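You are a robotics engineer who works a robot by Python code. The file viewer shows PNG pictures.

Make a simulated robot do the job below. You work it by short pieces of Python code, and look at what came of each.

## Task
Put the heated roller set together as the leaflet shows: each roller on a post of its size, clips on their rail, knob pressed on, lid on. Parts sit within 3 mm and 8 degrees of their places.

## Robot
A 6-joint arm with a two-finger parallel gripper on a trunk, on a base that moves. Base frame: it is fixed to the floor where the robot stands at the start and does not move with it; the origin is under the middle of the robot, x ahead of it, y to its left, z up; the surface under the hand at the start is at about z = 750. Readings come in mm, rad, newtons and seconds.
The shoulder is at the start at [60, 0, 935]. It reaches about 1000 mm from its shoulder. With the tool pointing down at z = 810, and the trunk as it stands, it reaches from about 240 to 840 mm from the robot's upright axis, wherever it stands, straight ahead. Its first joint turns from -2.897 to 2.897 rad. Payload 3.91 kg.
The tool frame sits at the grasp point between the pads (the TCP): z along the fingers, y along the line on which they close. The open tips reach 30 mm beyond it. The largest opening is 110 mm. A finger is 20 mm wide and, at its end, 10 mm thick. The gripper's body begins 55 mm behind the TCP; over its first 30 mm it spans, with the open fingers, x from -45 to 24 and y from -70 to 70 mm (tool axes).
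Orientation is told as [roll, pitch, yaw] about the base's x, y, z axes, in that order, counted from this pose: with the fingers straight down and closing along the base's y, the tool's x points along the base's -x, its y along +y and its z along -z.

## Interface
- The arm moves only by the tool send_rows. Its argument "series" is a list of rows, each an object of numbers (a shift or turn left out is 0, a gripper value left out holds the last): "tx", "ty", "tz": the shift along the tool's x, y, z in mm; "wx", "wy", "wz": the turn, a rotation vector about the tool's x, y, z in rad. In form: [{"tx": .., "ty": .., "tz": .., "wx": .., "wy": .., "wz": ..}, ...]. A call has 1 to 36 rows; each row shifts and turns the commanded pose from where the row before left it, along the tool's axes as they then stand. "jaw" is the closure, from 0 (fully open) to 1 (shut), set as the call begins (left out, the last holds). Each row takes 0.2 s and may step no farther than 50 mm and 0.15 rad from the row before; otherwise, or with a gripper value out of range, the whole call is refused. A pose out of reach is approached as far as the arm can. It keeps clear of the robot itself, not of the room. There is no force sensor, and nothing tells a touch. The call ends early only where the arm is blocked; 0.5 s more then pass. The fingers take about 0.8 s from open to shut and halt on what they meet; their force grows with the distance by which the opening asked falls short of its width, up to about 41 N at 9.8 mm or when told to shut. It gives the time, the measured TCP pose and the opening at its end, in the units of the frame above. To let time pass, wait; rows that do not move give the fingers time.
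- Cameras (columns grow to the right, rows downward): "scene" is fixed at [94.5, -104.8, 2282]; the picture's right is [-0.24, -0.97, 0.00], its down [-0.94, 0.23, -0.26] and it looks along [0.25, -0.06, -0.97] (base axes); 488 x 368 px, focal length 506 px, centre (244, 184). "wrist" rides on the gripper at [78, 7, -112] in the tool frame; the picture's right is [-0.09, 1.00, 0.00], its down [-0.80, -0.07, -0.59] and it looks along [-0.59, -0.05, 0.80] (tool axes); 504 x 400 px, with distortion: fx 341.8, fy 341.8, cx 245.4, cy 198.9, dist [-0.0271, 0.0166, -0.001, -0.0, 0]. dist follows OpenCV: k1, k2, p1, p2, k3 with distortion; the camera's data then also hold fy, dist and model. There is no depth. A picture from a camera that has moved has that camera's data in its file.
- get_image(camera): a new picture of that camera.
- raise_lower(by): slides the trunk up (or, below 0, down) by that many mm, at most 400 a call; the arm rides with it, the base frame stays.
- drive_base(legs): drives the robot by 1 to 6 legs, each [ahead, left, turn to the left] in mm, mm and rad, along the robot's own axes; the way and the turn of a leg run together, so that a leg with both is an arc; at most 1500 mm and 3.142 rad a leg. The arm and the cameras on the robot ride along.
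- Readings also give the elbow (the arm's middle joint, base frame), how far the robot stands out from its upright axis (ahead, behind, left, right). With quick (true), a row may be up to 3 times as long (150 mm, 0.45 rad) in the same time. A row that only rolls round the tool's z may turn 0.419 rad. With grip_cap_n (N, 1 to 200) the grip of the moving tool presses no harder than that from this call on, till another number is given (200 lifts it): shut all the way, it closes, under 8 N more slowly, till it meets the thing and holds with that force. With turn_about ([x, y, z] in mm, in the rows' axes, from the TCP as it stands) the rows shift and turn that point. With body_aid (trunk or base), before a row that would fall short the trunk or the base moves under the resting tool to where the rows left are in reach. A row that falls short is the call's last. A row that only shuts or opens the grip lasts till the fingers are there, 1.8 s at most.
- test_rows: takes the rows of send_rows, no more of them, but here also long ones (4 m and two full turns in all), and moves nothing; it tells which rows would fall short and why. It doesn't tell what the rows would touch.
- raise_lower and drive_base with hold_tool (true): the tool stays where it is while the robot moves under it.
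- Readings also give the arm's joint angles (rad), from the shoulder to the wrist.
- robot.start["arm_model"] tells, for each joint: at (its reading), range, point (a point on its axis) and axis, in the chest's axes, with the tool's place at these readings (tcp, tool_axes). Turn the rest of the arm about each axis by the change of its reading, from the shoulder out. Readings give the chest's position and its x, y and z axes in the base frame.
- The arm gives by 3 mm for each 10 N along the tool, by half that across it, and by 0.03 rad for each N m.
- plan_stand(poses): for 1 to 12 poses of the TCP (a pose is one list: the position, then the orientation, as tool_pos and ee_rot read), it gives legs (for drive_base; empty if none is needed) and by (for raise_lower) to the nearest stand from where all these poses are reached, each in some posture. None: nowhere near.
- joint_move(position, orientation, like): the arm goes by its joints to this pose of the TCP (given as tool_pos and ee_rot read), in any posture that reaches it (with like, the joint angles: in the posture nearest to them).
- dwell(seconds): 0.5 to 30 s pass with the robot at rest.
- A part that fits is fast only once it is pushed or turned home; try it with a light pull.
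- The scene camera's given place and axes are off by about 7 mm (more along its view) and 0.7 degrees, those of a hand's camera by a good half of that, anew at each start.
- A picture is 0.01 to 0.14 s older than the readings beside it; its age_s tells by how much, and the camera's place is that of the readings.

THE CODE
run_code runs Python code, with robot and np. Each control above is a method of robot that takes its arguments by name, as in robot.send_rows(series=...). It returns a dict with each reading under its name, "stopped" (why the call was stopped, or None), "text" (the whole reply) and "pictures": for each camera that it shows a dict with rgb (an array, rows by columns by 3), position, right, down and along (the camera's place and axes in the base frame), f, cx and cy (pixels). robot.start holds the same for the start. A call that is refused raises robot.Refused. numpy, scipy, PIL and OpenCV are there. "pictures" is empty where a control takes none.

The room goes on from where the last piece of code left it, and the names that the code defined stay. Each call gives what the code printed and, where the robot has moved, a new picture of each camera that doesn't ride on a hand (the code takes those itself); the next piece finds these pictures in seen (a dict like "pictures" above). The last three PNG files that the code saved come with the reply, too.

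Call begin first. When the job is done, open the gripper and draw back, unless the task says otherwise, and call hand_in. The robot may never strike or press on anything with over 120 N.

Request:
begin()

```text
The code runs in /workdir/runs/start0.
time: 0.0
tool_pos: [476.6, -68.1, 1045.1]
ee_rot: [0.0, 0.001, -0.001]
opening: 109.9
joint angles: [0.007, 0.278, 0.0, 1.466, 0.0, 1.398, -0.007]
elbow: [129.4, -0.0, 1364.0]
trunk travel left (down, up): [-350.0, 190.0]
robot x, y, heading: [-1.1, 0.3, 0.003]
stands out: [521.0, 280.0, 280.0, 280.0]
chest position: [0.3, 1.0, 934.8]
chest axes: [[1.0, 0.0, -0.0006], [0.0, 1.0, 0.0001], [0.0006, -0.0001, 1.0]]
at 0 s; pictures: scene
```

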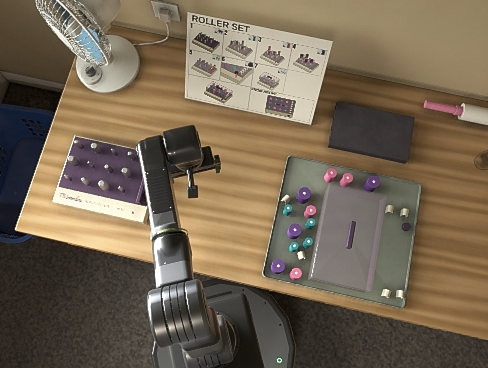

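```python
import json, cv2
from PIL import Image
print({k:v for k,v in robot.start.items() if k not in('pictures',)})
r=robot.get_image(camera='wrist')
print(r['text'])
print({k:v for k,v in r['pictures']['wrist'].items() if k!='rgb'})
Image.fromarray(r['pictures']['wrist']['rgb']).resize((1008,800),Image.LANCZOS).save('w.png')
s=robot.start['pictures']['scene']
print({k:v for k,v in s.items() if k!='rgb'})
Image.fromarray(s['rgb']).resize((1464,1104),Image.LANCZOS).save('s.png')
```

```text
{'stopped': None, 'text': 'time: 0.0\ntool_pos: [476.6, -68.1, 1045.1]\nee_rot: [0.0, 0.001, -0.001]\nopening: 109.9\njoint angles: [0.007, 0.278, 0.0, 1.466, 0.0, 1.398, -0.007]\nelbow: [129.4, -0.0, 1364.0]\ntrunk travel left (down, up): [-350.0, 190.0]\nrobot x, y, heading: [-1.1, 0.3, 0.003]\nstands out: [521.0, 280.0, 280.0, 280.0]\nchest position: [0.3, 1.0, 934.8]\nchest axes: [[1.0, 0.0, -0.0006], [0.0, 1.0, 0.0001], [0.0006, -0.0001, 1.0]]', 'time': 0.0, 'tool_pos': [476.6, -68.1, 1045.1], 'ee_rot': [0.0, 0.001, -0.001], 'opening': 109.9, 'joint angles': [0.007, 0.278, 0.0, 1.466, 0.0, 1.398, -0.007], 'elbow': [129.4, -0.0, 1364.0], 'trunk travel left (down, up)': [-350.0, 190.0], 'robot x, y, heading': [-1.1, 0.3, 0.003], 'stands out': [521.0, 280.0, 280.0, 280.0], 'chest position': [0.3, 1.0, 934.8], 'chest axes': [[1.0, 0.0, -0.0006], [0.0, 1.0, 0.0001], [0.0006, -0.0001, 1.0]], 'arm_model': {'at': [0.00733, 0.27803, 0.0, 1.46625, 0.0, 1.39714, -0.0075], 'range': [[-2.86234, 2.86234], [-1.46608, 2.05949], [0.0, 0.0], [0.03491, 2.6529], [-2.86234, 2.86234], [-2.00713, 2.00713], [-3.00197, 3.00197]], 'point': [[59.5, 0.1, -179.8], [59.4, 0.1, 0.2], [94.7, -0.1, 124.2], [129.1, -0.4, 427.4], [234.0, -1.1, 358.3], [474.6, -68.0, 316.2], [474.7, -68.0, 246.2]], 'axis': [[0.0006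, -0.0001, -1.0], [0.0073, 1.0, -0.0001], [0.0, 0.0, 0.0], [0.0073, 1.0, -0.0001], [0.985, -0.0072, -0.1721], [0.0073, 1.0, -0.0001], [0.0006, -0.0001, -1.0]], 'slides': [False, False, False, False, False, False, False], 'tcp': [474.8, -68.0, 111.2], 'tool_axes': [[-1.0, -0.0002, -0.0006], [-0.0002, 1.0, -0.0001], [0.0006, -0.0001, -1.0]]}}
taken
{'position': array([ 398.6,  -60.9, 1157. ]), 'right': array([ 8.810e-02,  9.961e-01, -5.000e-04]), 'down': array([ 0.8009, -0.0705,  0.5946]), 'along': array([ 0.5922, -0.0527, -0.804 ]), 'f': 341.8, 'cx': 245.4, 'cy': 198.9, 'fy': 341.8, 'dist': array([-0.0271,  0.0166, -0.001 , -0.    ,  0.    ]), 'model': 'radial', 'age_s': 0.135}
{'position': array([  94.5, -104.8, 2282. ]), 'right': array([-0.2373, -0.9714,  0.    ]), 'down': array([-0.9392,  0.2294, -0.2554]), 'along': array([ 0.2481, -0.0606, -0.9668]), 'f': 505.5, 'cx': 244.0, 'cy': 184.0, 'age_s': 0.126}
at 0 s; pictures: w.png, s.png
```

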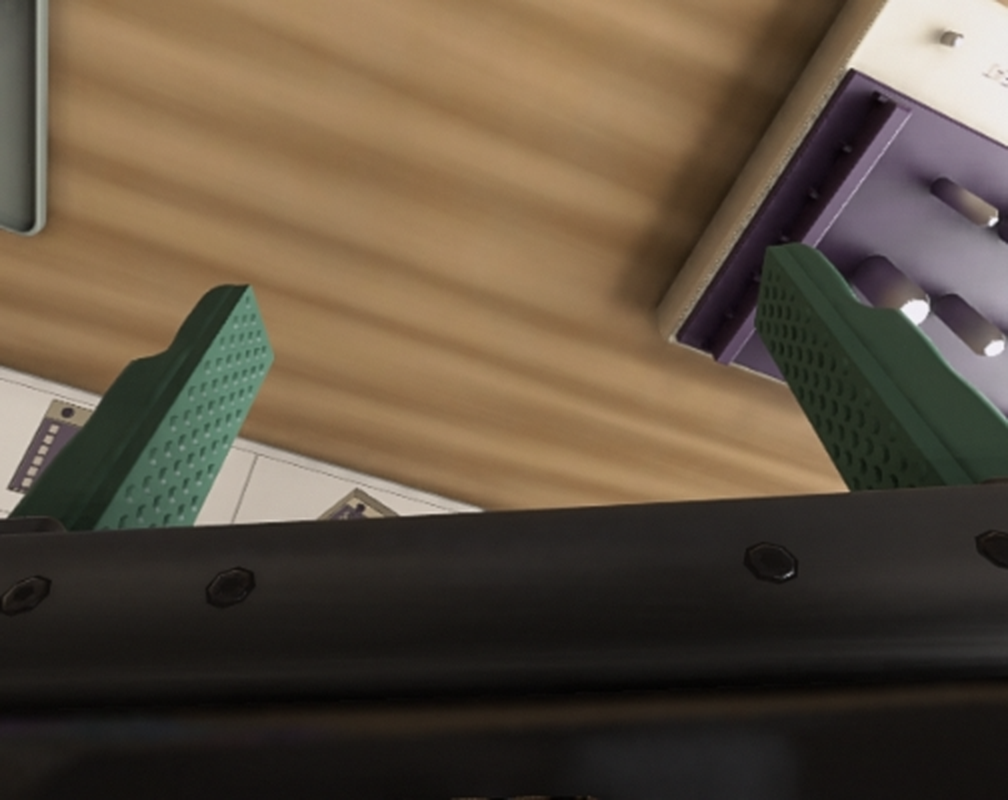

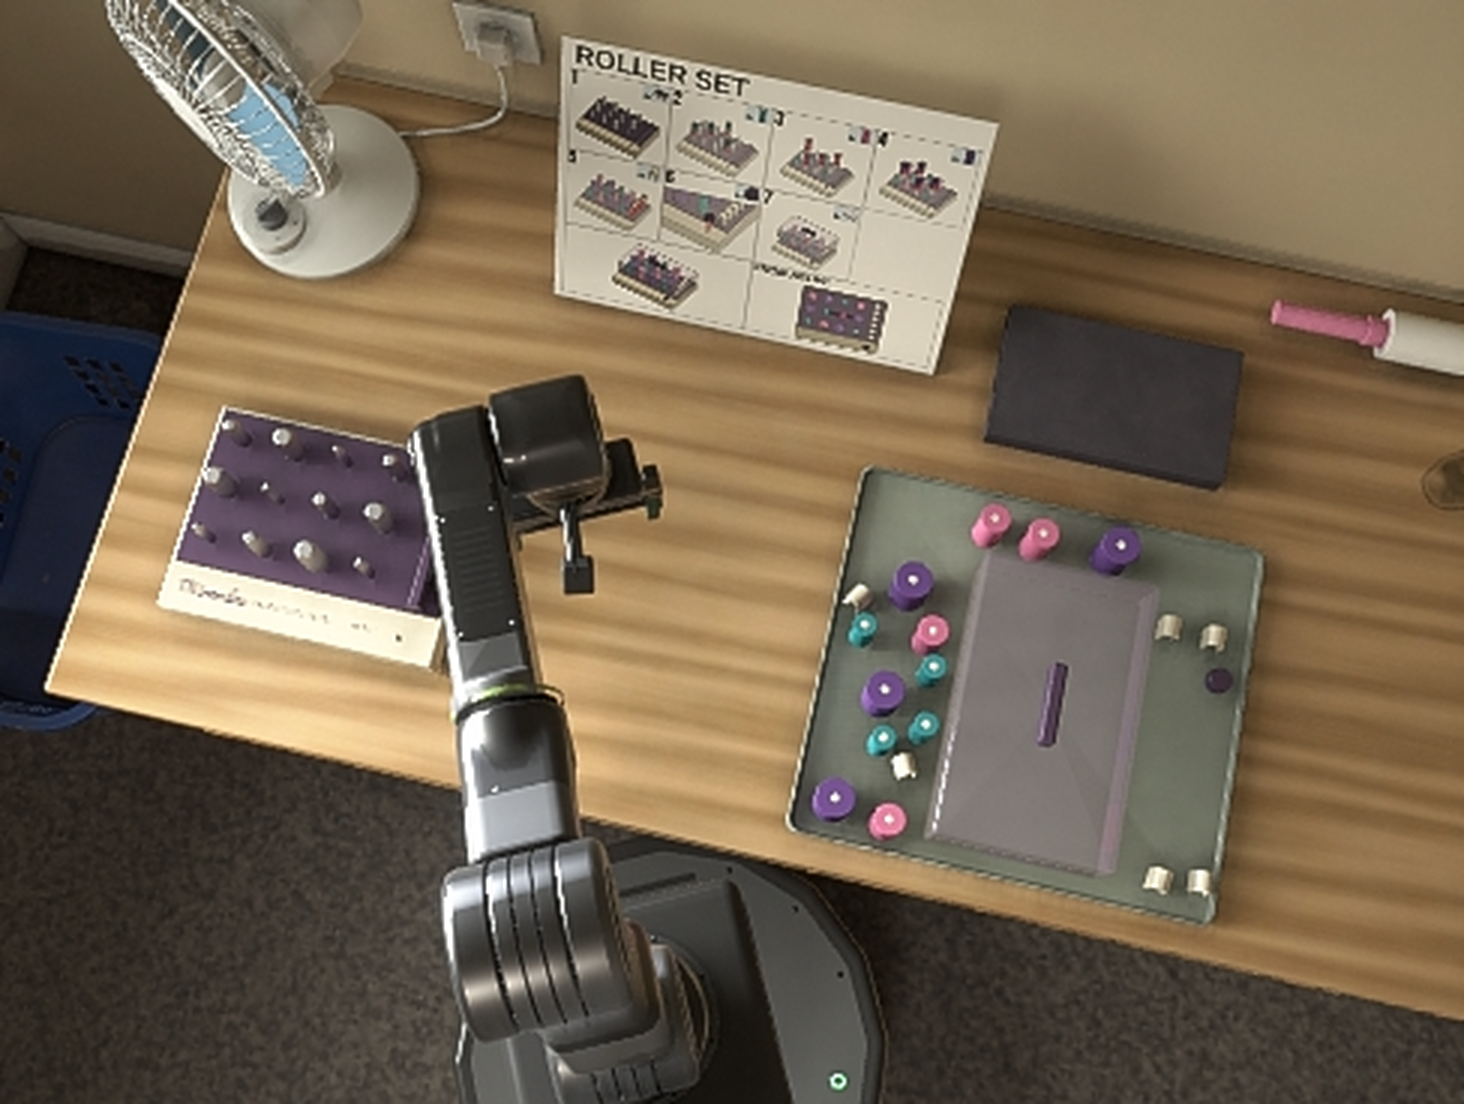

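```python
from scipy.spatial.transform import Rotation as Rot
import time
R0=np.diag([-1.,1,-1])
def rpy2R(r): return Rot.from_euler('xyz',r).as_matrix()@R0
def R2rpy(R): return Rot.from_matrix(R@R0.T).as_euler('xyz')
def ray(c,u,v):
    if 'dist' in c:
        K=np.array([[c['f'],0,c['cx']],[0,c['fy'],c['cy']],[0,0,1]])
        x,y=cv2.undistortPoints(np.array([[[u,v]]],float),K,np.array(c['dist']))[0,0]
    else:
        x,y=(u-c['cx'])/c['f'],(v-c['cy'])/c['f']
    d=x*np.array(c['right'])+y*np.array(c['down'])+np.array(c['along'])
    return d/np.linalg.norm(d)
def onz(c,u,v,z):
    d=ray(c,u,v);p=np.array(c['position']);return p+d*(z-p[2])/d[2]
def proj(c,P):
    P=np.atleast_2d(P)-np.array(c['position'])
    M=np.array([c['right'],c['down'],c['along']])
    q=P@M.T
    x,y=q[:,0]/q[:,2],q[:,1]/q[:,2]
    if 'dist' in c:
        k1,k2,p1,p2,k3=c['dist'];r2=x*x+y*y;f=1+k1*r2+k2*r2*r2+k3*r2**3
        x,y=x*f+2*p1*x*y+p2*(r2+2*x*x),y*f+p1*(r2+2*y*y)+2*p2*x*y
    return np.stack([c['f']*x+c['cx'],c['f']*y+c['cy']],1)
S0=s
np.set_printoptions(precision=1,suppress=True,linewidth=160)
for n,(u,v,z) in dict(tabL=(48,688,750),tabR=(1464,1018,750),tabBL=(250,75,750),leafBL=(555,293,750),leafBR=(935,373,750),leafTL=(563,37,950),leafTR=(997,124,950),bFL=(160,603,790),bFR=(432,665,790),bBL=(224,407,790),tFL=(787,825,760),tFR=(1213,922,760),tBL=(865,465,760),tBR=(1265,552,760),lid=(1052,705,840),fan=(325,190,760),knob=(1218,680,765),blk=(1115,397,780)).items():
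    print(n,onz(S0,u/3,v/3,z))
```

```text
tabL [513.8 511.5 750. ]
tabR [-132.7 -777.5  750. ]
tabBL [1164.2  199.4  750. ]
leafBL [818.4 -82.2 750. ]
leafBR [ 629.7 -460.9  750. ]
leafTL [ 992.8 -150.6  950. ]
leafTR [ 796.7 -544.1  950. ]
bFL [562.6 374.8 790. ]
bFR [435.1 120.2 790. ]
bBL [755.3 279.7 790. ]
tFL [ 200.3 -186.8  760. ]
tFR [  11.2 -567.3  760. ]
tBL [ 543.9 -358.9  760. ]
tBR [ 353.8 -737.7  760. ]
lid [ 244.5 -457.   840. ]
fan [995.1 139.4 760. ]
knob [ 236.9 -645.9  765. ]
blk [ 548.2 -630.7  780. ]
at 0 s; pictures: none, as the robot has not moved
```

```python
ST={'p':np.array(robot.start['tool_pos']),'R':rpy2R(robot.start['ee_rot']),'r':robot.start}
def upd(r):
    ST['p']=np.array(r['tool_pos'],float);ST['R']=rpy2R(r['ee_rot']);ST['r']=r
    if r.get('stopped'): print('STOPPED',r['stopped'])
    return r
def mkrows(p0,Ra,p1,Rb,step=45,rstep=0.14):
    rv=Rot.from_matrix(Ra.T@Rb).as_rotvec();d=np.array(p1)-p0
    pure=np.linalg.norm(d)<1e-6 and np.linalg.norm(rv[:2])<1e-6
    n=int(max(1,np.ceil(np.linalg.norm(d)/step),np.ceil(np.linalg.norm(rv)/rstep)))
    rows=[];R=Ra.copy()
    for i in range(n):
        t=R.T@d/n;w=rv/n
        rows.append(dict(tx=float(t[0]),ty=float(t[1]),tz=float(t[2]),wx=float(w[0]),wy=float(w[1]),wz=float(w[2])))
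        R=R@Rot.from_rotvec(w).as_matrix()
    return rows
def send(rows,**kw):
    for i in range(0,len(rows),36):
        r=upd(robot.send_rows(series=rows[i:i+36],**kw))
        if r.get('stopped'): break
    return r
def go(p=None,R=None,step=45,rstep=0.14,**kw):
    if p is None:p=ST['p']
    if R is None:R=ST['R']
    return send(mkrows(ST['p'],ST['R'],np.array(p,float),R,step,rstep),**kw)
def st():
    r=ST['r'];print('t',r['time'],'p',r['tool_pos'],'rot',r['ee_rot'],'open',r['opening'],'q',r['joint angles'])
PICS={}
def snap(name=None,scale=2,cam='wrist',flip=True,save=True):
    c=robot.get_image(camera=cam)['pictures'][cam]
    c=dict(c);c['tp']=ST['p'].copy();c['tR']=ST['R'].copy()
    if name:
        PICS[name]=c
        if save:
            im=Image.fromarray(c['rgb'])
            if flip and cam=='wrist': im=im.rotate(180)
            im.resize((im.width*scale,im.height*scale),Image.LANCZOS).save(name+'.png')
    return c
TH=np.deg2rad(-26.6)
A=np.array([np.cos(TH),np.sin(TH),0]);L=np.array([-np.sin(TH),np.cos(TH),0]);Z=np.array([0,0,1.])
def T(a,l,z): return a*A+l*L+z*Z
def iT(p): return np.array([p@A,p@L,p[2]])
Rl=rpy2R([0,-0.45,TH])
print(Rl[:,2])
rows=mkrows(ST['p'],ST['R'],T(560,80,1030),Rl)
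print(robot.test_rows(series=rows)['text'])
r=go(T(560,80,1030),Rl);print(r['text'])
snap('leaf0')
```

```text
[ 0.4 -0.2 -0.9]
every row is in reach
time: 2.1
tool_pos: [535.5, -178.2, 1031.2]
ee_rot: [-0.004, -0.449, -0.459]
opening: 109.9
joint angles: [0.182, 0.305, 0.0, 1.564, -0.164, 0.845, 0.363]
elbow: [138.3, -13.6, 1361.8]
joints allow a turn about the tool's z of: [2.618, -3.316]
trunk travel left (down, up): [-350.0, 190.0]
robot x, y, heading: [-1.1, 0.3, 0.003]
stands out: [584.0, 280.0, 280.0, 280.0]
chest position: [0.3, 0.8, 934.8]
chest axes: [[1.0, 0.0, -0.0006], [0.0, 1.0, 0.0003], [0.0006, -0.0003, 1.0]]
at 2 s; pictures: scene, leaf0.png
```

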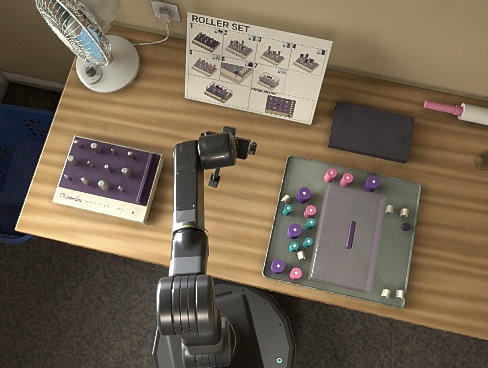

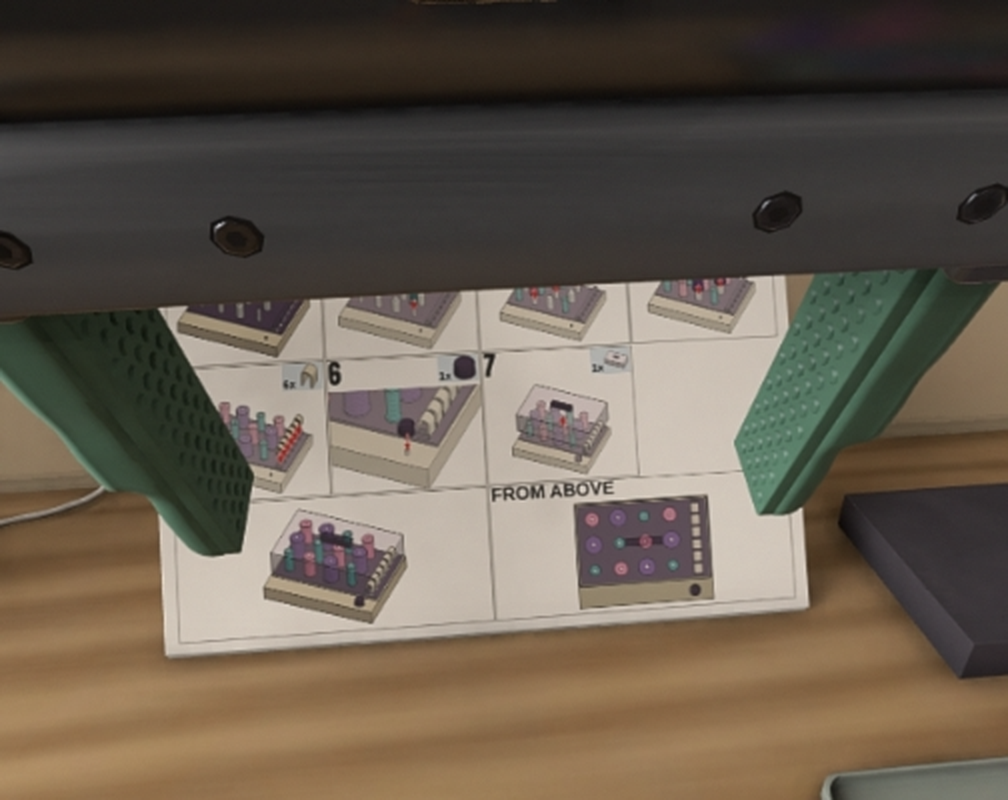

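```python
CAMP=np.array([78,7,-112.])
c0=PICS['leaf0']
CAMP=c0['tR'].T@(c0['position']-c0['tp']); CAMM=np.array([c0['right'],c0['down'],c0['along']])@c0['tR']
print(CAMP); print(np.round(CAMM,4).tolist())
def lookpose(target,R,d,u=245,v=140):
    dc=np.array([(u-245.4)/341.8,(v-198.9)/341.8,1]);dc/=np.linalg.norm(dc)
    dw=R@(CAMM.T@dc)
    return np.array(target)-d*dw-R@CAMP
def leafpt(l,s): return T(768+157*s,l,750+250*s)
Rl=rpy2R([0,-0.55,TH])
for i,(l,sv) in enumerate([(190,0.68),(-25,0.68),(-25,0.22)]):
    p=lookpose(leafpt(l,sv),Rl,255)
    n=T(-0.85,0,0.53)
    print(iT(p),'tip clearance',(p+Rl[:,2]*30-leafpt(0,0))@n)
    go(p,Rl);st();snap('leaf%d'%(i+1),scale=3)
```

```text
[  77.8    7.1 -110.7]
[[-0.0901, 0.9959, 0.0036], [-0.8009, -0.0703, -0.5947], [-0.5921, -0.0565, 0.804]]
[ 782.7  194.4 1000.9] tip clearance 93.62529395857325
t 3.8 p [786.0, -180.2, 1000.0] rot [0.005, -0.549, -0.47] open 109.9 q [0.106, 0.84, 0.0, 0.866, -0.23, 0.929, 0.454]
[ 782.7  -20.6 1000.9] tip clearance 93.6252939585732
t 5.2 p [693.9, -367.6, 1002.0] rot [0.005, -0.553, -0.471] open 109.9 q [0.433, 0.787, 0.0, 0.918, -0.017, 0.883, 0.042]
[710.4 -20.6 885.9] tip clearance 94.06229395857324
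t 7.2 p [621.8, -337.6, 887.4] rot [-0.001, -0.544, -0.457] open 109.9 q [0.438, 0.749, 0.0, 1.342, -0.024, 0.506, 0.037]
at 7 s; pictures: scene, leaf1.png, leaf2.png, leaf3.png
```

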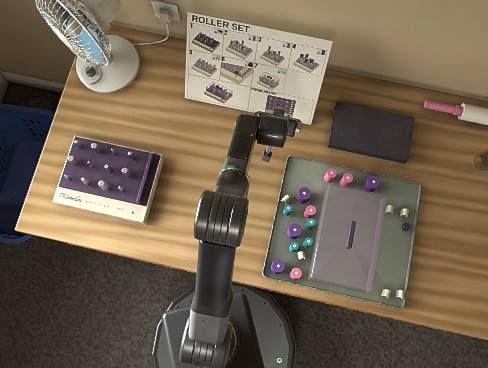

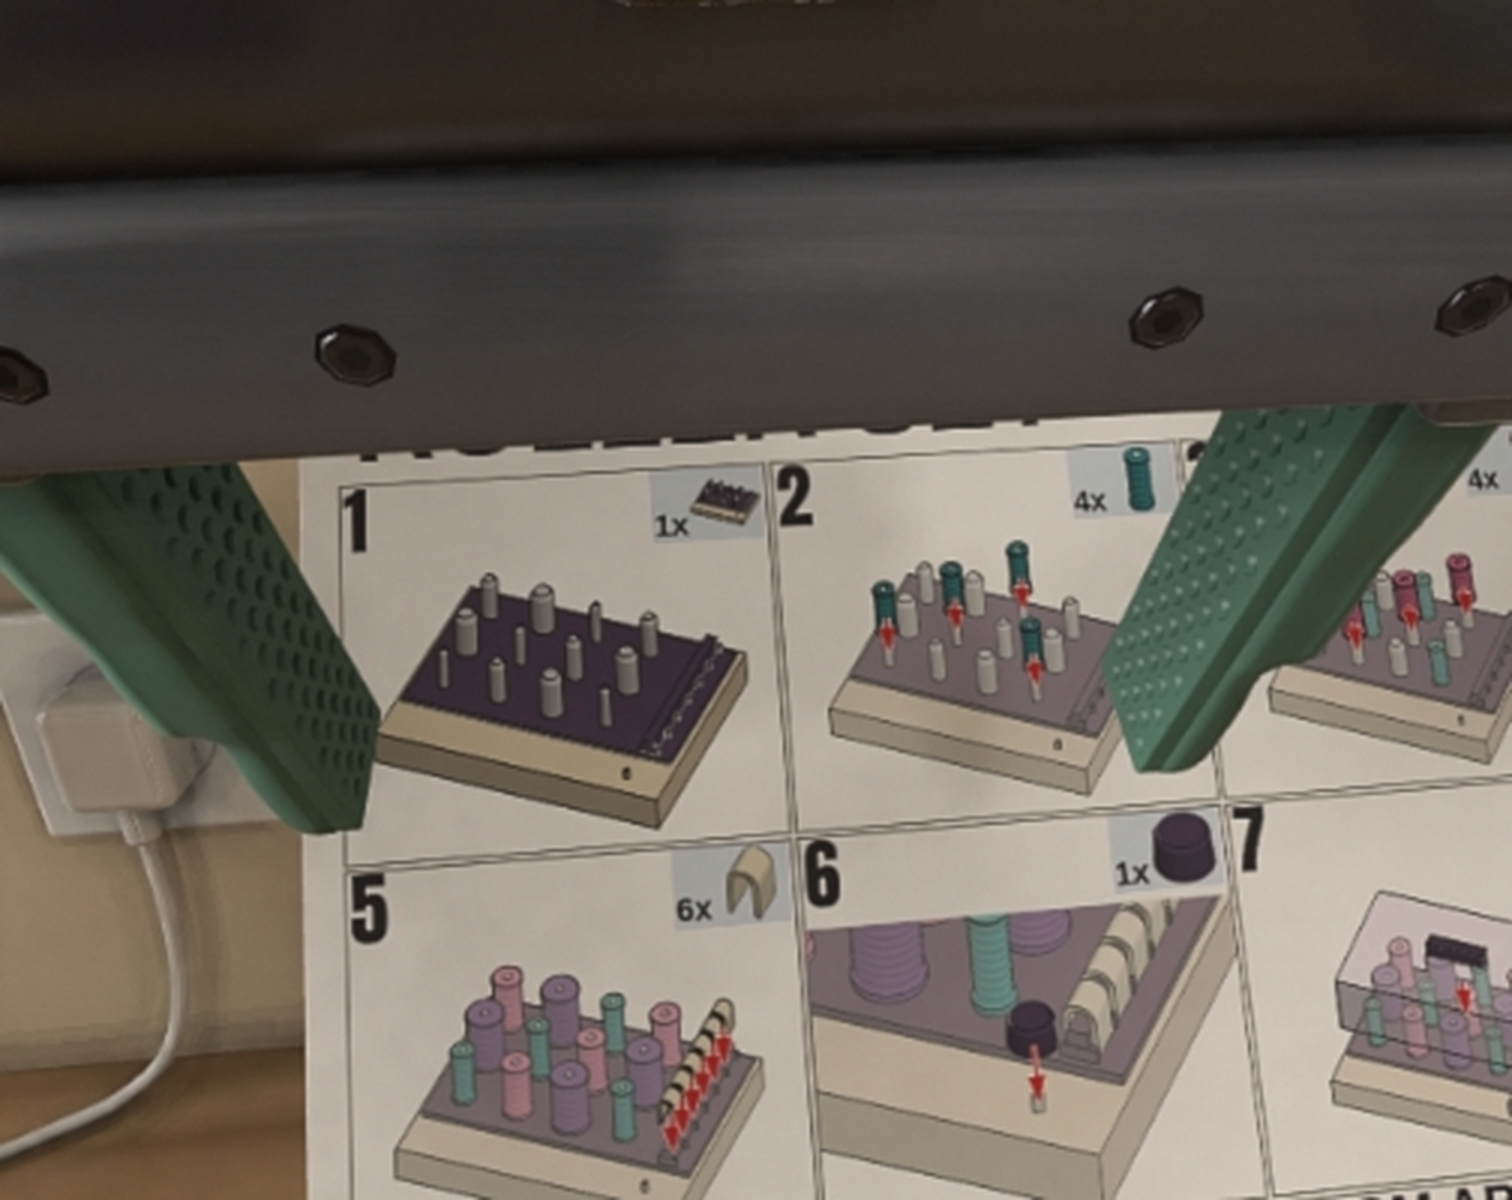

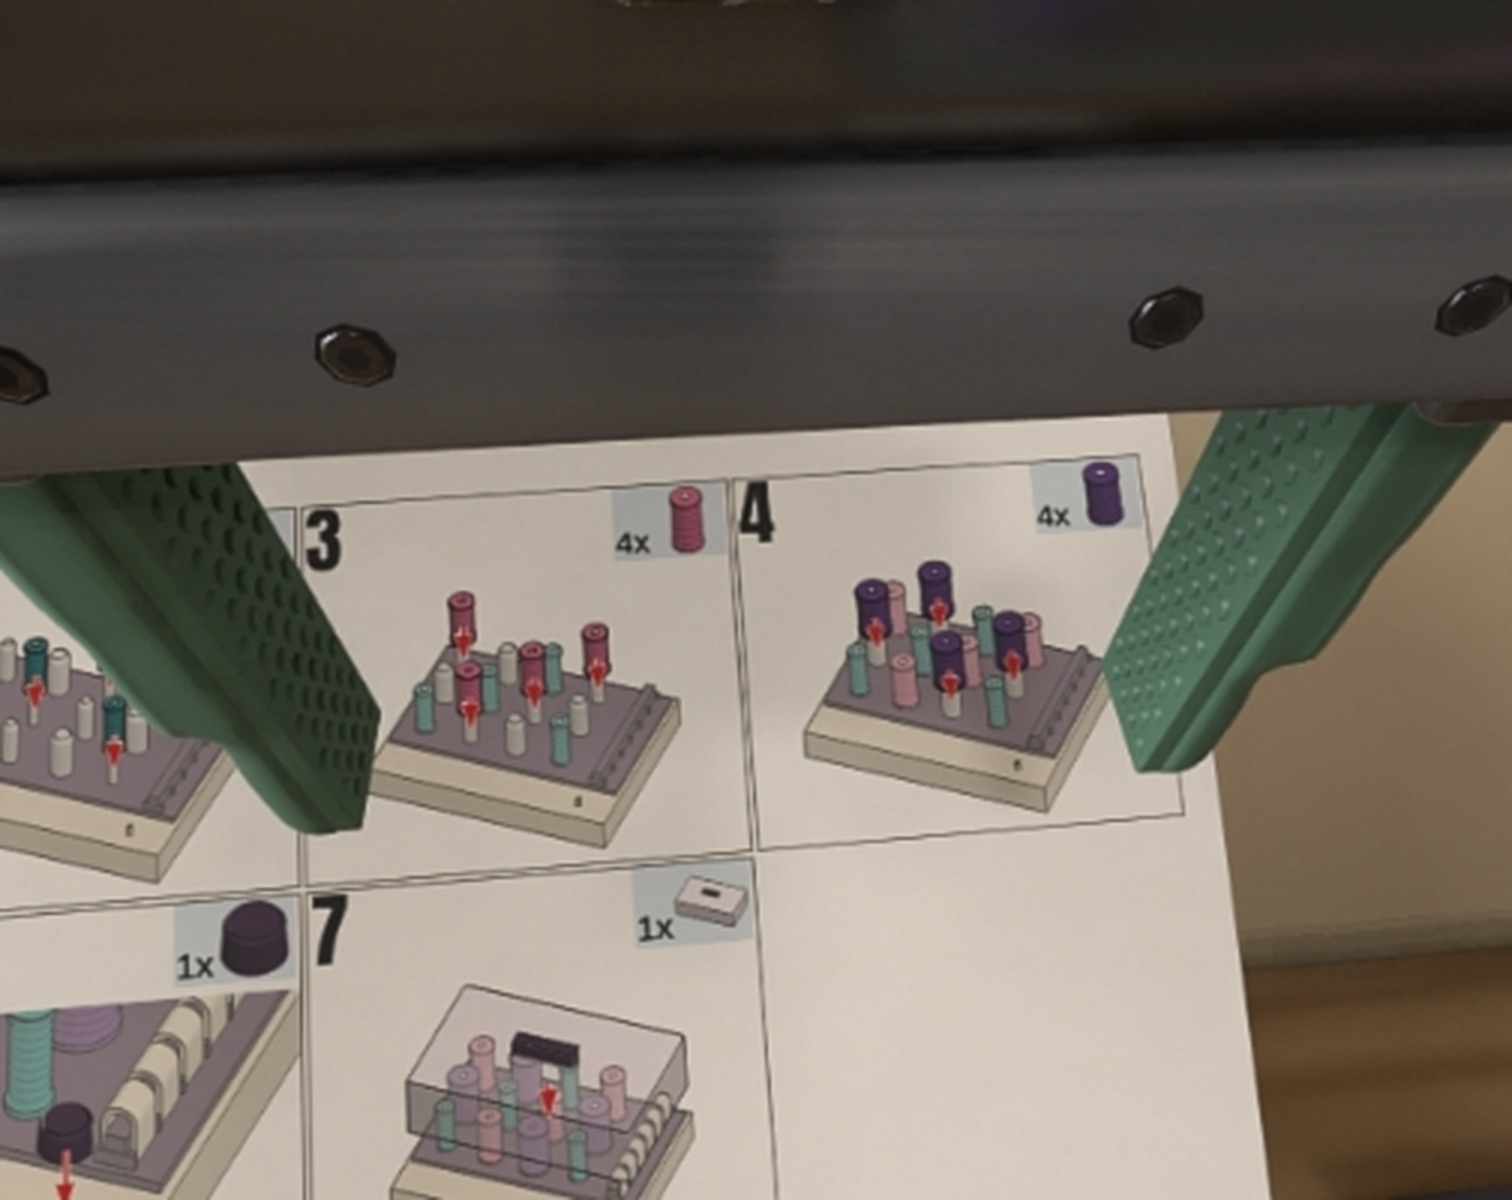

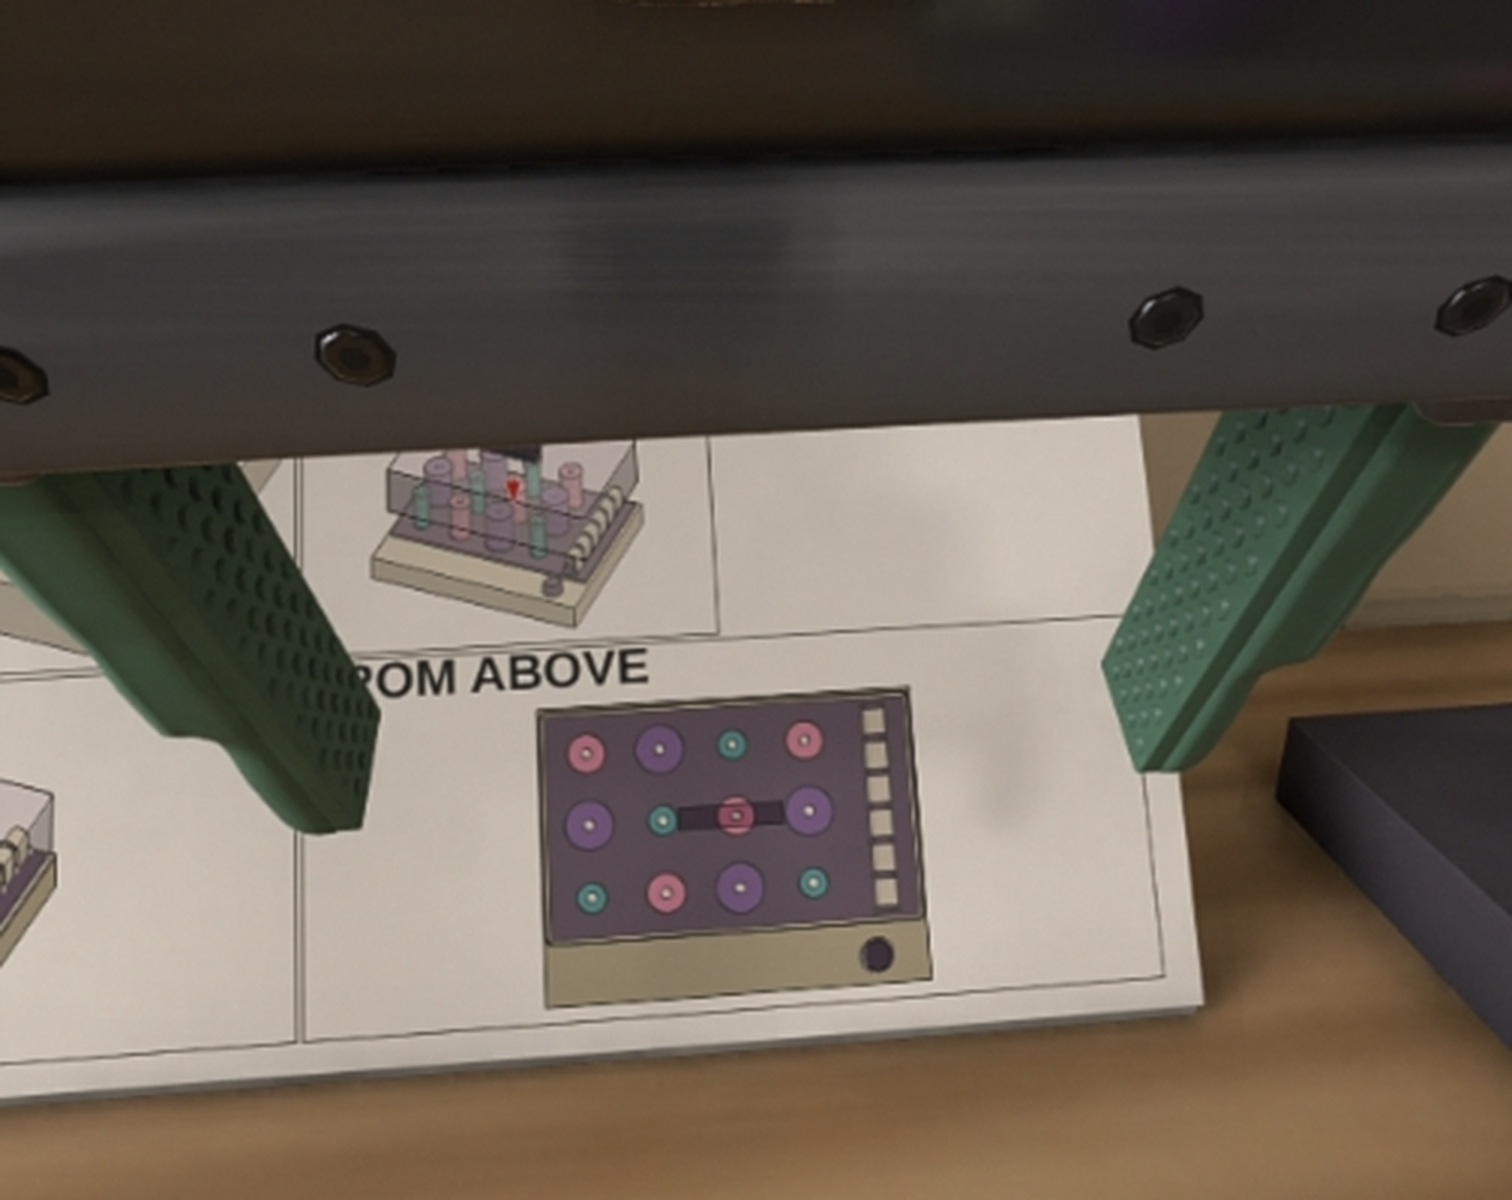

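```python
np.set_printoptions(precision=2,suppress=True,linewidth=170)
for k in ['leaf0','leaf1','leaf2','leaf3']:
    c=PICS[k];M=np.array([c['right'],c['down'],c['along']])@c['tR']
    print(k,c['tR'].T@(c['position']-c['tp']),1000*Rot.from_matrix(CAMM.T@M).as_rotvec())
Rd=rpy2R([0,0,TH])
go(T(560,100,1000),Rd);st()
for i in range(3):
    r=upd(robot.dwell(seconds=0.5));st();c=snap();print(c['position'],c['along'].tolist())
for i in range(4):
    r=send([dict(tx=0)]);st();c=snap();print(c['position'],c['along'].tolist())
for i in range(6):
    r=send([dict(tx=10*(-1)**i)]);st();c=snap();print(c['position'],c['along'].tolist(),c['tR'].T@(c['position']-c['tp']))
print(robot.get_image(camera='wrist').keys())
```

```text
leaf0 [  77.85    7.08 -110.69] [-0.  0. -0.]
leaf1 [  78.64    8.97 -111.72] [1.95 1.12 2.17]
leaf2 [  79.87    5.4  -110.5 ] [ 3.68 -1.96  5.69]
leaf3 [  78.84    7.79 -111.86] [ 2.91 -0.48  2.48]
t 8.8 p [546.5, -158.3, 1000.2] rot [-0.002, -0.004, -0.465] open 109.9 q [0.185, 0.511, 0.0, 1.288, -0.003, 1.337, 0.279]
t 9.3 p [546.5, -158.3, 1000.1] rot [-0.002, -0.002, -0.465] open 109.9 q [0.187, 0.511, 0.0, 1.288, -0.002, 1.339, 0.278]
[ 479.9 -115.8 1109.3] [0.5075, -0.3123, -0.8031]
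t 9.8 p [547.4, -157.7, 997.9] rot [-0.002, -0.002, -0.465] open 109.9 q [0.187, 0.51, 0.0, 1.29, -0.002, 1.339, 0.278]
[ 479.3 -117.  1110.7] [0.5073, -0.3134, -0.8027]
t 10.3 p [547.6, -157.9, 998.1] rot [-0.002, -0.002, -0.465] open 109.9 q [0.187, 0.511, 0.0, 1.288, -0.002, 1.339, 0.278]
[ 479.6 -117.2 1110.8] [0.5075, -0.3134, -0.8026]
t 10.6 p [547.6, -157.9, 998.0] rot [-0.002, -0.002, -0.465] open 109.9 q [0.187, 0.511, 0.0, 1.288, -0.002, 1.339, 0.278]
[ 479.6 -117.2 1110.8] [0.5075, -0.3134, -0.8026]
t 10.9 p [547.6, -157.9, 998.0] rot [-0.002, -0.002, -0.465] open 109.9 q [0.187, 0.511, 0.0, 1.288, -0.002, 1.339, 0.278]
[ 479.6 -117.2 1110.8] [0.5075, -0.3134, -0.8026]
t 11.2 p [547.6, -157.9, 998.0] rot [-0.002, -0.002, -0.465] open 109.9 q [0.187, 0.511, 0.0, 1.288, -0.002, 1.339, 0.278]
[ 479.6 -117.2 1110.8] [0.5075, -0.3134, -0.8026]
t 11.5 p [547.6, -157.9, 998.0] rot [-0.002, -0.002, -0.465] open 109.9 q [0.187, 0.511, 0.0, 1.288, -0.002, 1.339, 0.278]
[ 479.6 -117.2 1110.8] [0.5075, -0.3134, -0.8026]
t 12.6 p [538.6, -154.4, 998.9] rot [-0.002, -0.002, -0.465] open 109.9 q [0.182, 0.492, 0.0, 1.318, -0.002, 1.328, 0.283]
[ 472.1 -112.4 1108.7] [0.5086, -0.314, -0.8017] [  78.05    7.5  -109.97]
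t 13.3 p [546.9, -159.4, 997.5] rot [0.0, -0.002, -0.465] open 109.9 q [0.188, 0.513, 0.0, 1.288, -0.002, 1.337, 0.276]
[ 479.6 -117.7 1107.7] [0.5082, -0.3135, -0.8022] [  78.63    7.09 -110.36]
t 13.8 p [537.2, -154.8, 997.8] rot [-0.002, -0.004, -0.465] open 109.9 q [0.182, 0.49, 0.0, 1.323, -0.002, 1.325, 0.283]
[ 469.5 -113.5 1109.2] [0.5085, -0.313, -0.8021] [  78.59    6.33 -111.73]
t 14.5 p [546.5, -158.8, 996.7] rot [0.0, -0.002, -0.465] open 109.9 q [0.19, 0.513, 0.0, 1.292, -0.002, 1.335, 0.274]
[ 479.4 -117.6 1107.1] [0.5096, -0.3133, -0.8014] [  78.23    6.74 -110.56]
t 15.0 p [538.1, -154.4, 997.0] rot [-0.002, -0.004, -0.465] open 109.9 q [0.182, 0.492, 0.0, 1.323, -0.002, 1.323, 0.281]
[ 471.2 -113.2 1108.5] [0.5081, -0.3142, -0.802] [  77.83    6.6  -111.83]
t 15.6 p [547.3, -160.3, 997.4] rot [0.0, -0.002, -0.465] open 109.9 q [0.19, 0.513, 0.0, 1.288, -0.002, 1.337, 0.274]
[ 480.3 -118.6 1108. ] [0.5069, -0.3118, -0.8036] [  78.36    7.23 -110.76]
dict_keys(['stopped', 'text', 'taken', 'pictures'])
at 16 s; pictures: scene
```

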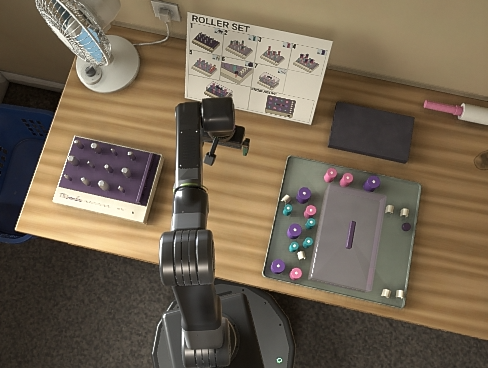

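```python
def Rdn(y,pitch=0,roll=0): return rpy2R([roll,pitch,TH+y])
UC=T(445,445,800)
def visit(name,p,R,scale=2,save=True):
    t=robot.test_rows(series=mkrows(ST['p'],ST['R'],p,R,step=400,rstep=0.5))['text']
    if 'every row' not in t: print(name,'SKIP',t);return None
    go(p,R);upd(robot.dwell(seconds=0.5));st();return snap(name,scale=scale,save=save)
for n,y,pt in [('u0',0,0),('u1',0,0.4),('u2',1.3,0)]:
    R=Rdn(y,pt);p=lookpose(UC,R,340,v=115);print(iT(p))
    visit(n,p,R,scale=3)
```

```text
[ 392.3   451.25 1002.99]
t 18.9 p [554.0, 229.3, 1001.0] rot [-0.002, -0.004, -0.465] open 109.9 q [-0.557, 0.579, 0.0, 1.18, -0.003, 1.382, 1.021]
[ 475.5   451.25 1007.49]
t 20.6 p [625.8, 190.2, 1006.2] rot [0.002, 0.402, -0.463] open 109.9 q [-0.332, 0.852, 0.0, 0.695, 0.297, 1.869, 0.843]
[ 424.88  395.89 1002.99]
t 23.6 p [557.9, 163.9, 1005.3] rot [-0.001, 0.006, 0.833] open 109.9 q [-0.443, 0.534, 0.0, 1.234, -0.003, 1.375, -0.389]
at 24 s; pictures: scene, u0.png, u1.png, u2.png
```

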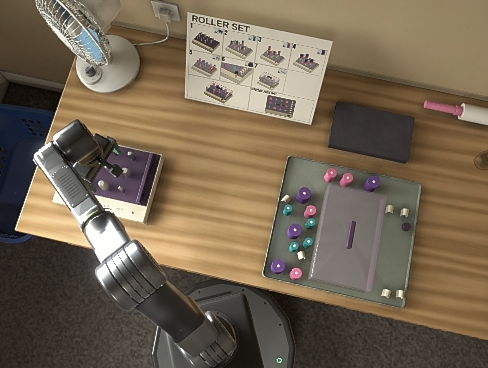

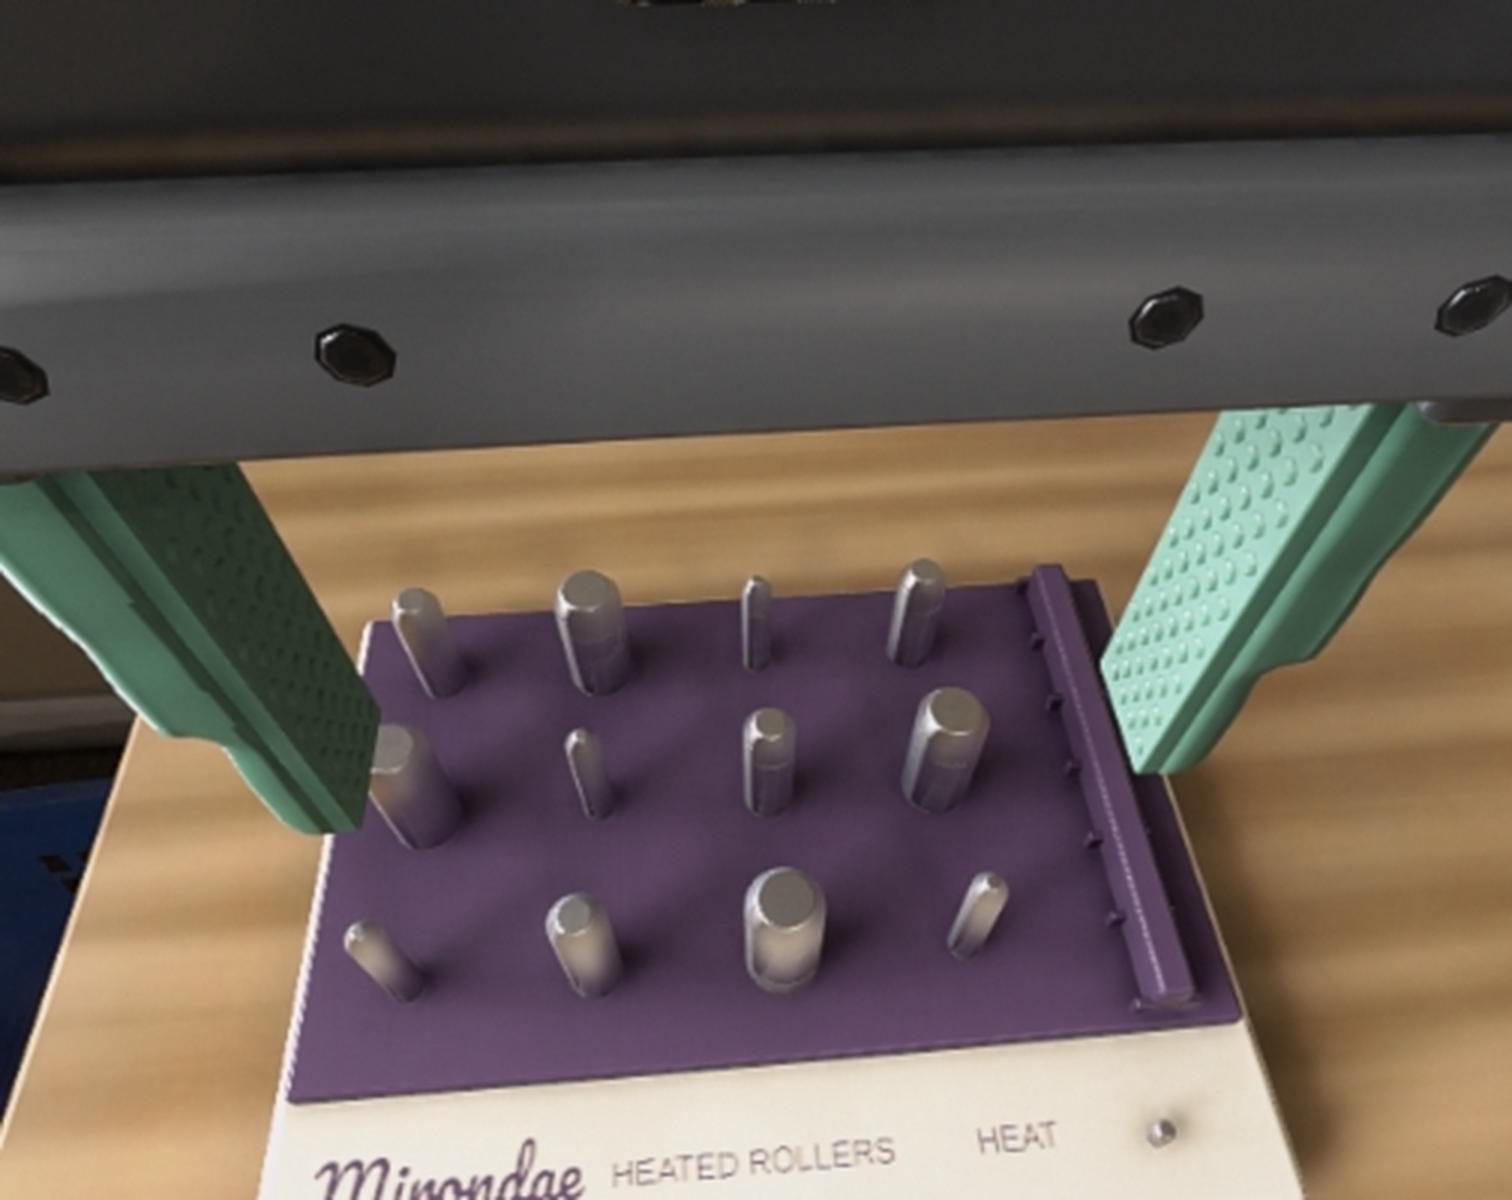

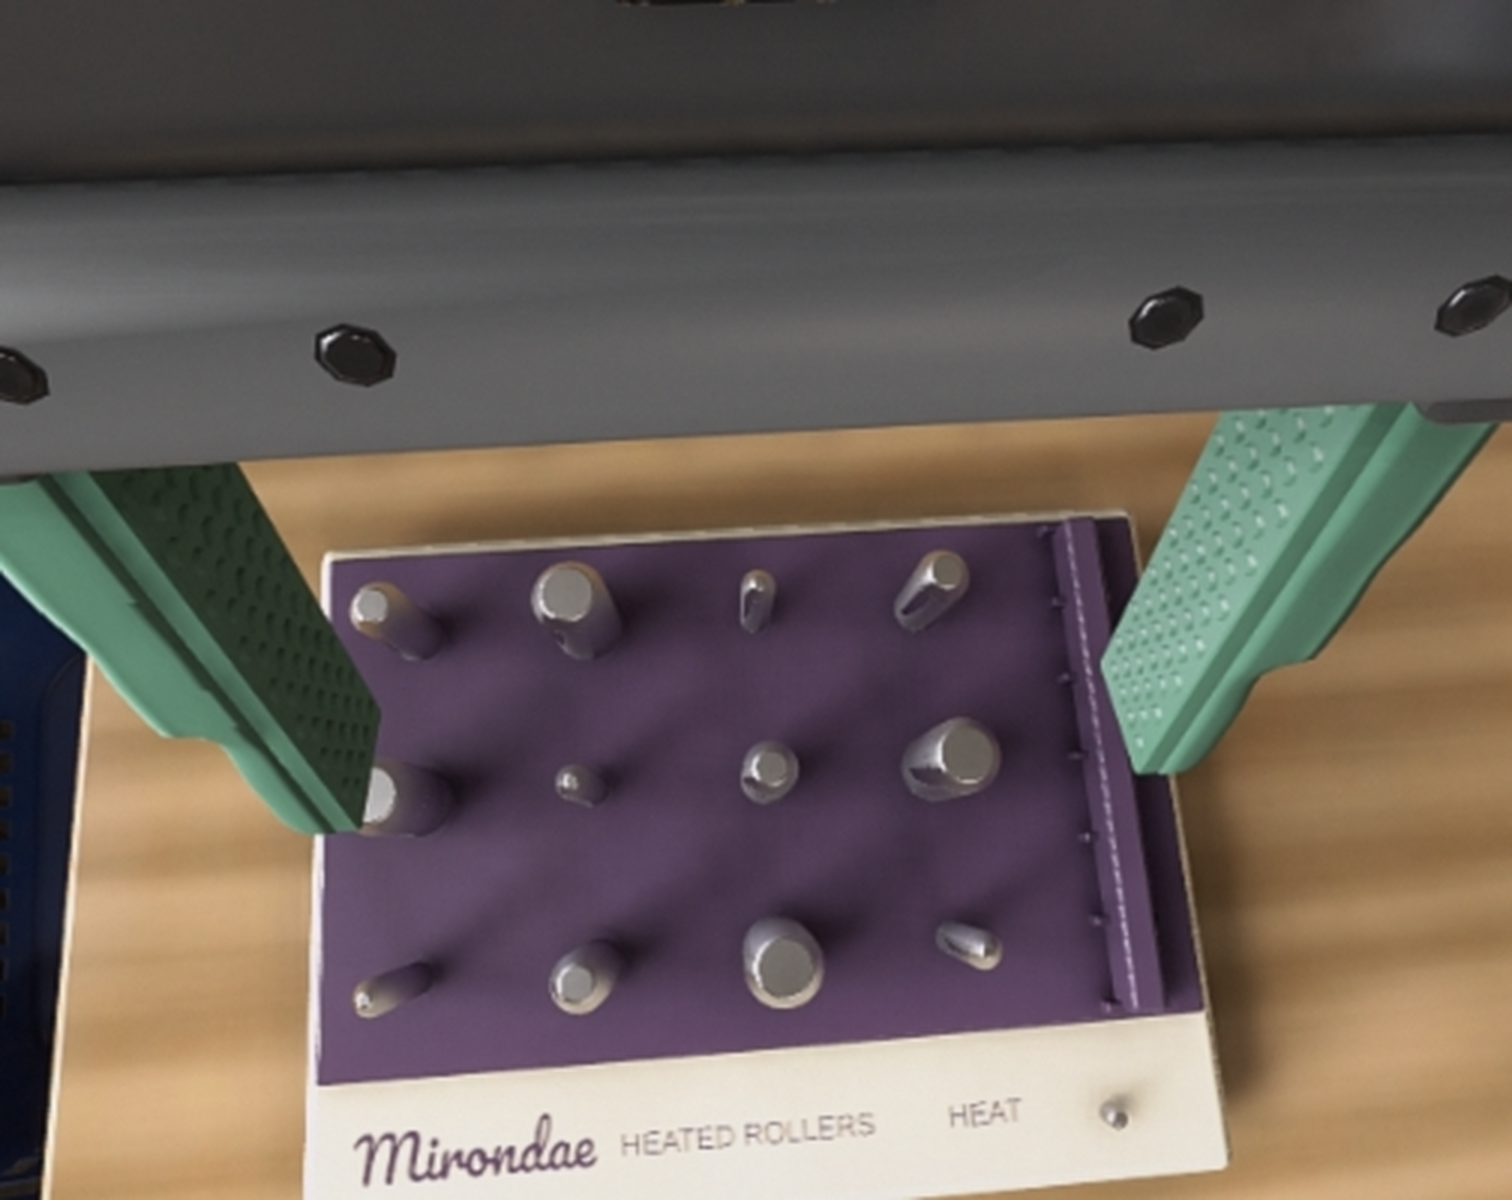

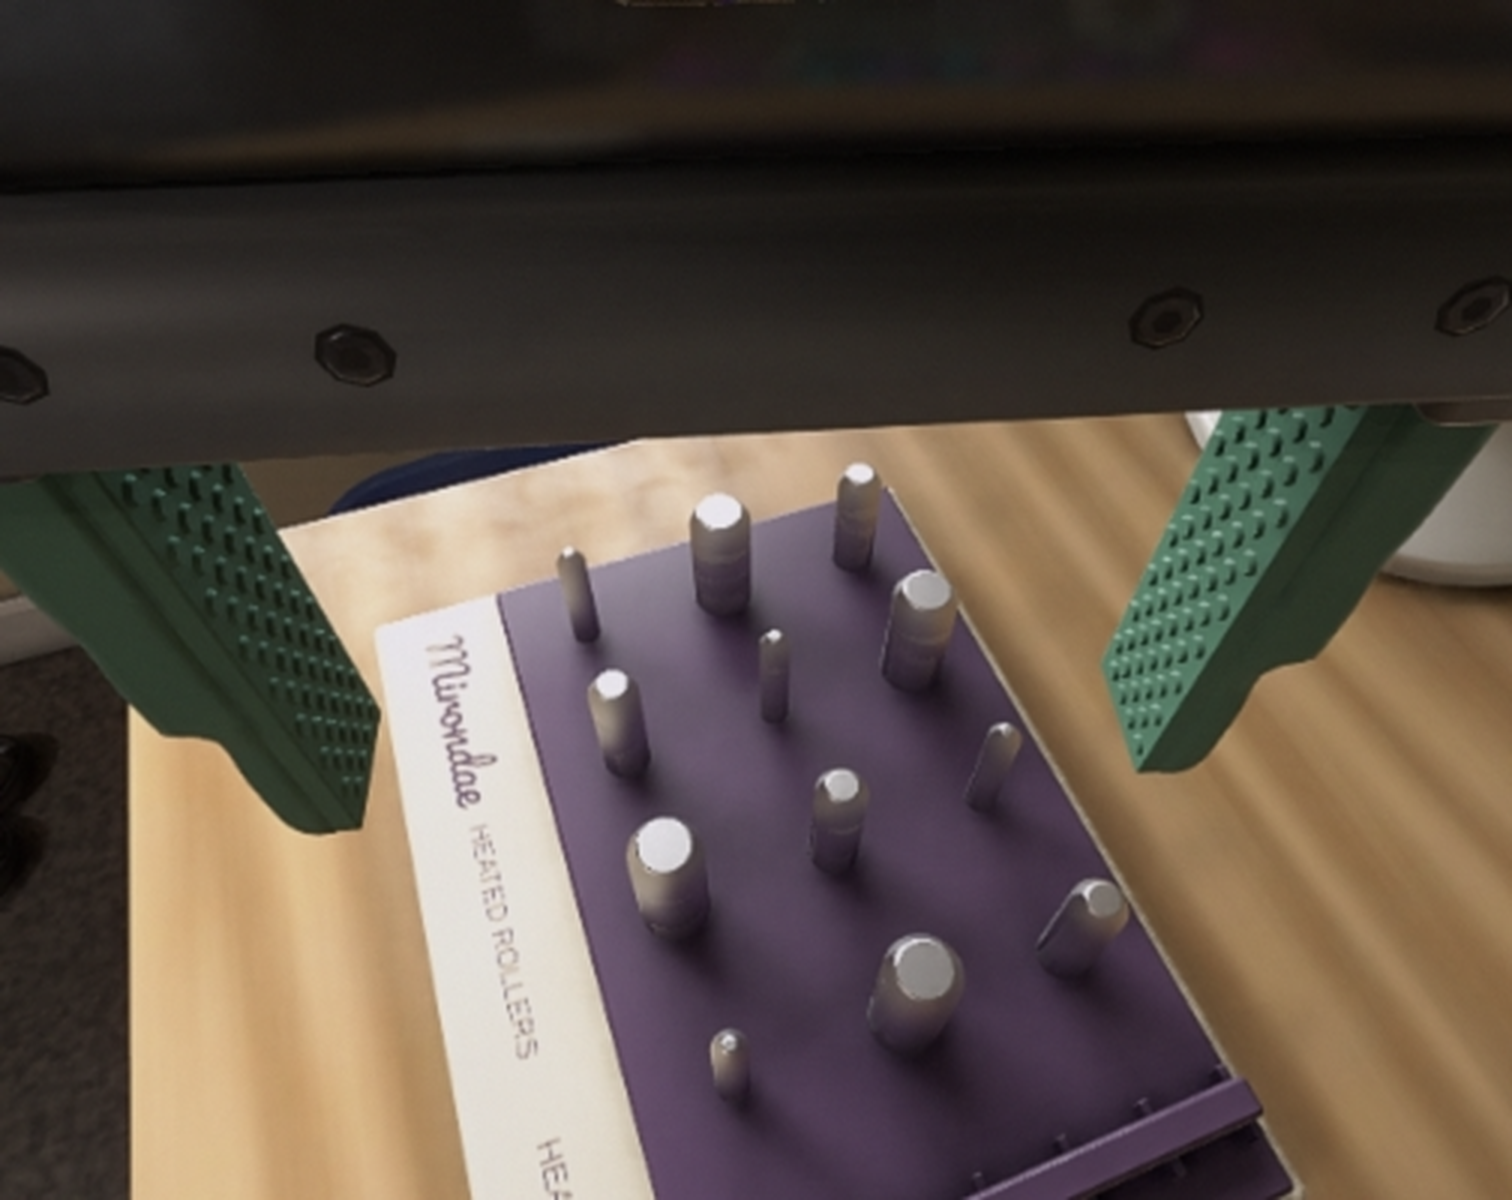

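```python
for n,y,pt,d in [('u3',2.2,0,330),('u4',3.14,0,330),('u5',0.6,0,300),('u6',-0.7,0,330),('u7',-1.5,0,330)]:
    R=Rdn(y,pt);p=lookpose(UC,R,d,v=105);print(iT(p))
    visit(n,p,R,scale=3,save=n in('u3','u4','u7'))
```

```text
[464.7  409.24 997.13]
t 25.9 p [599.5, 157.1, 996.9] rot [0.0, 0.0, 1.736] open 109.9 q [-0.4, 0.623, 0.0, 1.122, 0.0, 1.395, -1.339]
[485.5  439.82 997.13]
t 28.1 p [630.7, 177.0, 995.3] rot [0.0, -0.002, 2.67] open 109.9 q [-0.407, 0.705, 0.0, 0.984, 0.002, 1.452, -2.264]
[418.18 431.51 969.15]
t 33.0 p [565.9, 197.8, 969.8] rot [0.0, -0.004, 0.145] open 109.9 q [-0.492, 0.604, 0.0, 1.23, -0.003, 1.306, 0.347]
[417.31 475.01 997.13]
t 36.0 p [585.6, 239.4, 997.5] rot [-0.002, -0.002, -1.163] open 109.9 q [-0.539, 0.661, 0.0, 1.058, 0.0, 1.424, 1.7]
[447.24 485.77 997.13]
t 38.0 p [619.2, 231.7, 996.6] rot [-0.002, -0.001, -1.966] open 109.9 q [-0.501, 0.726, 0.0, 0.951, 0.002, 1.464, 2.466]
at 38 s; pictures: scene, u3.png, u4.png, u7.png
```

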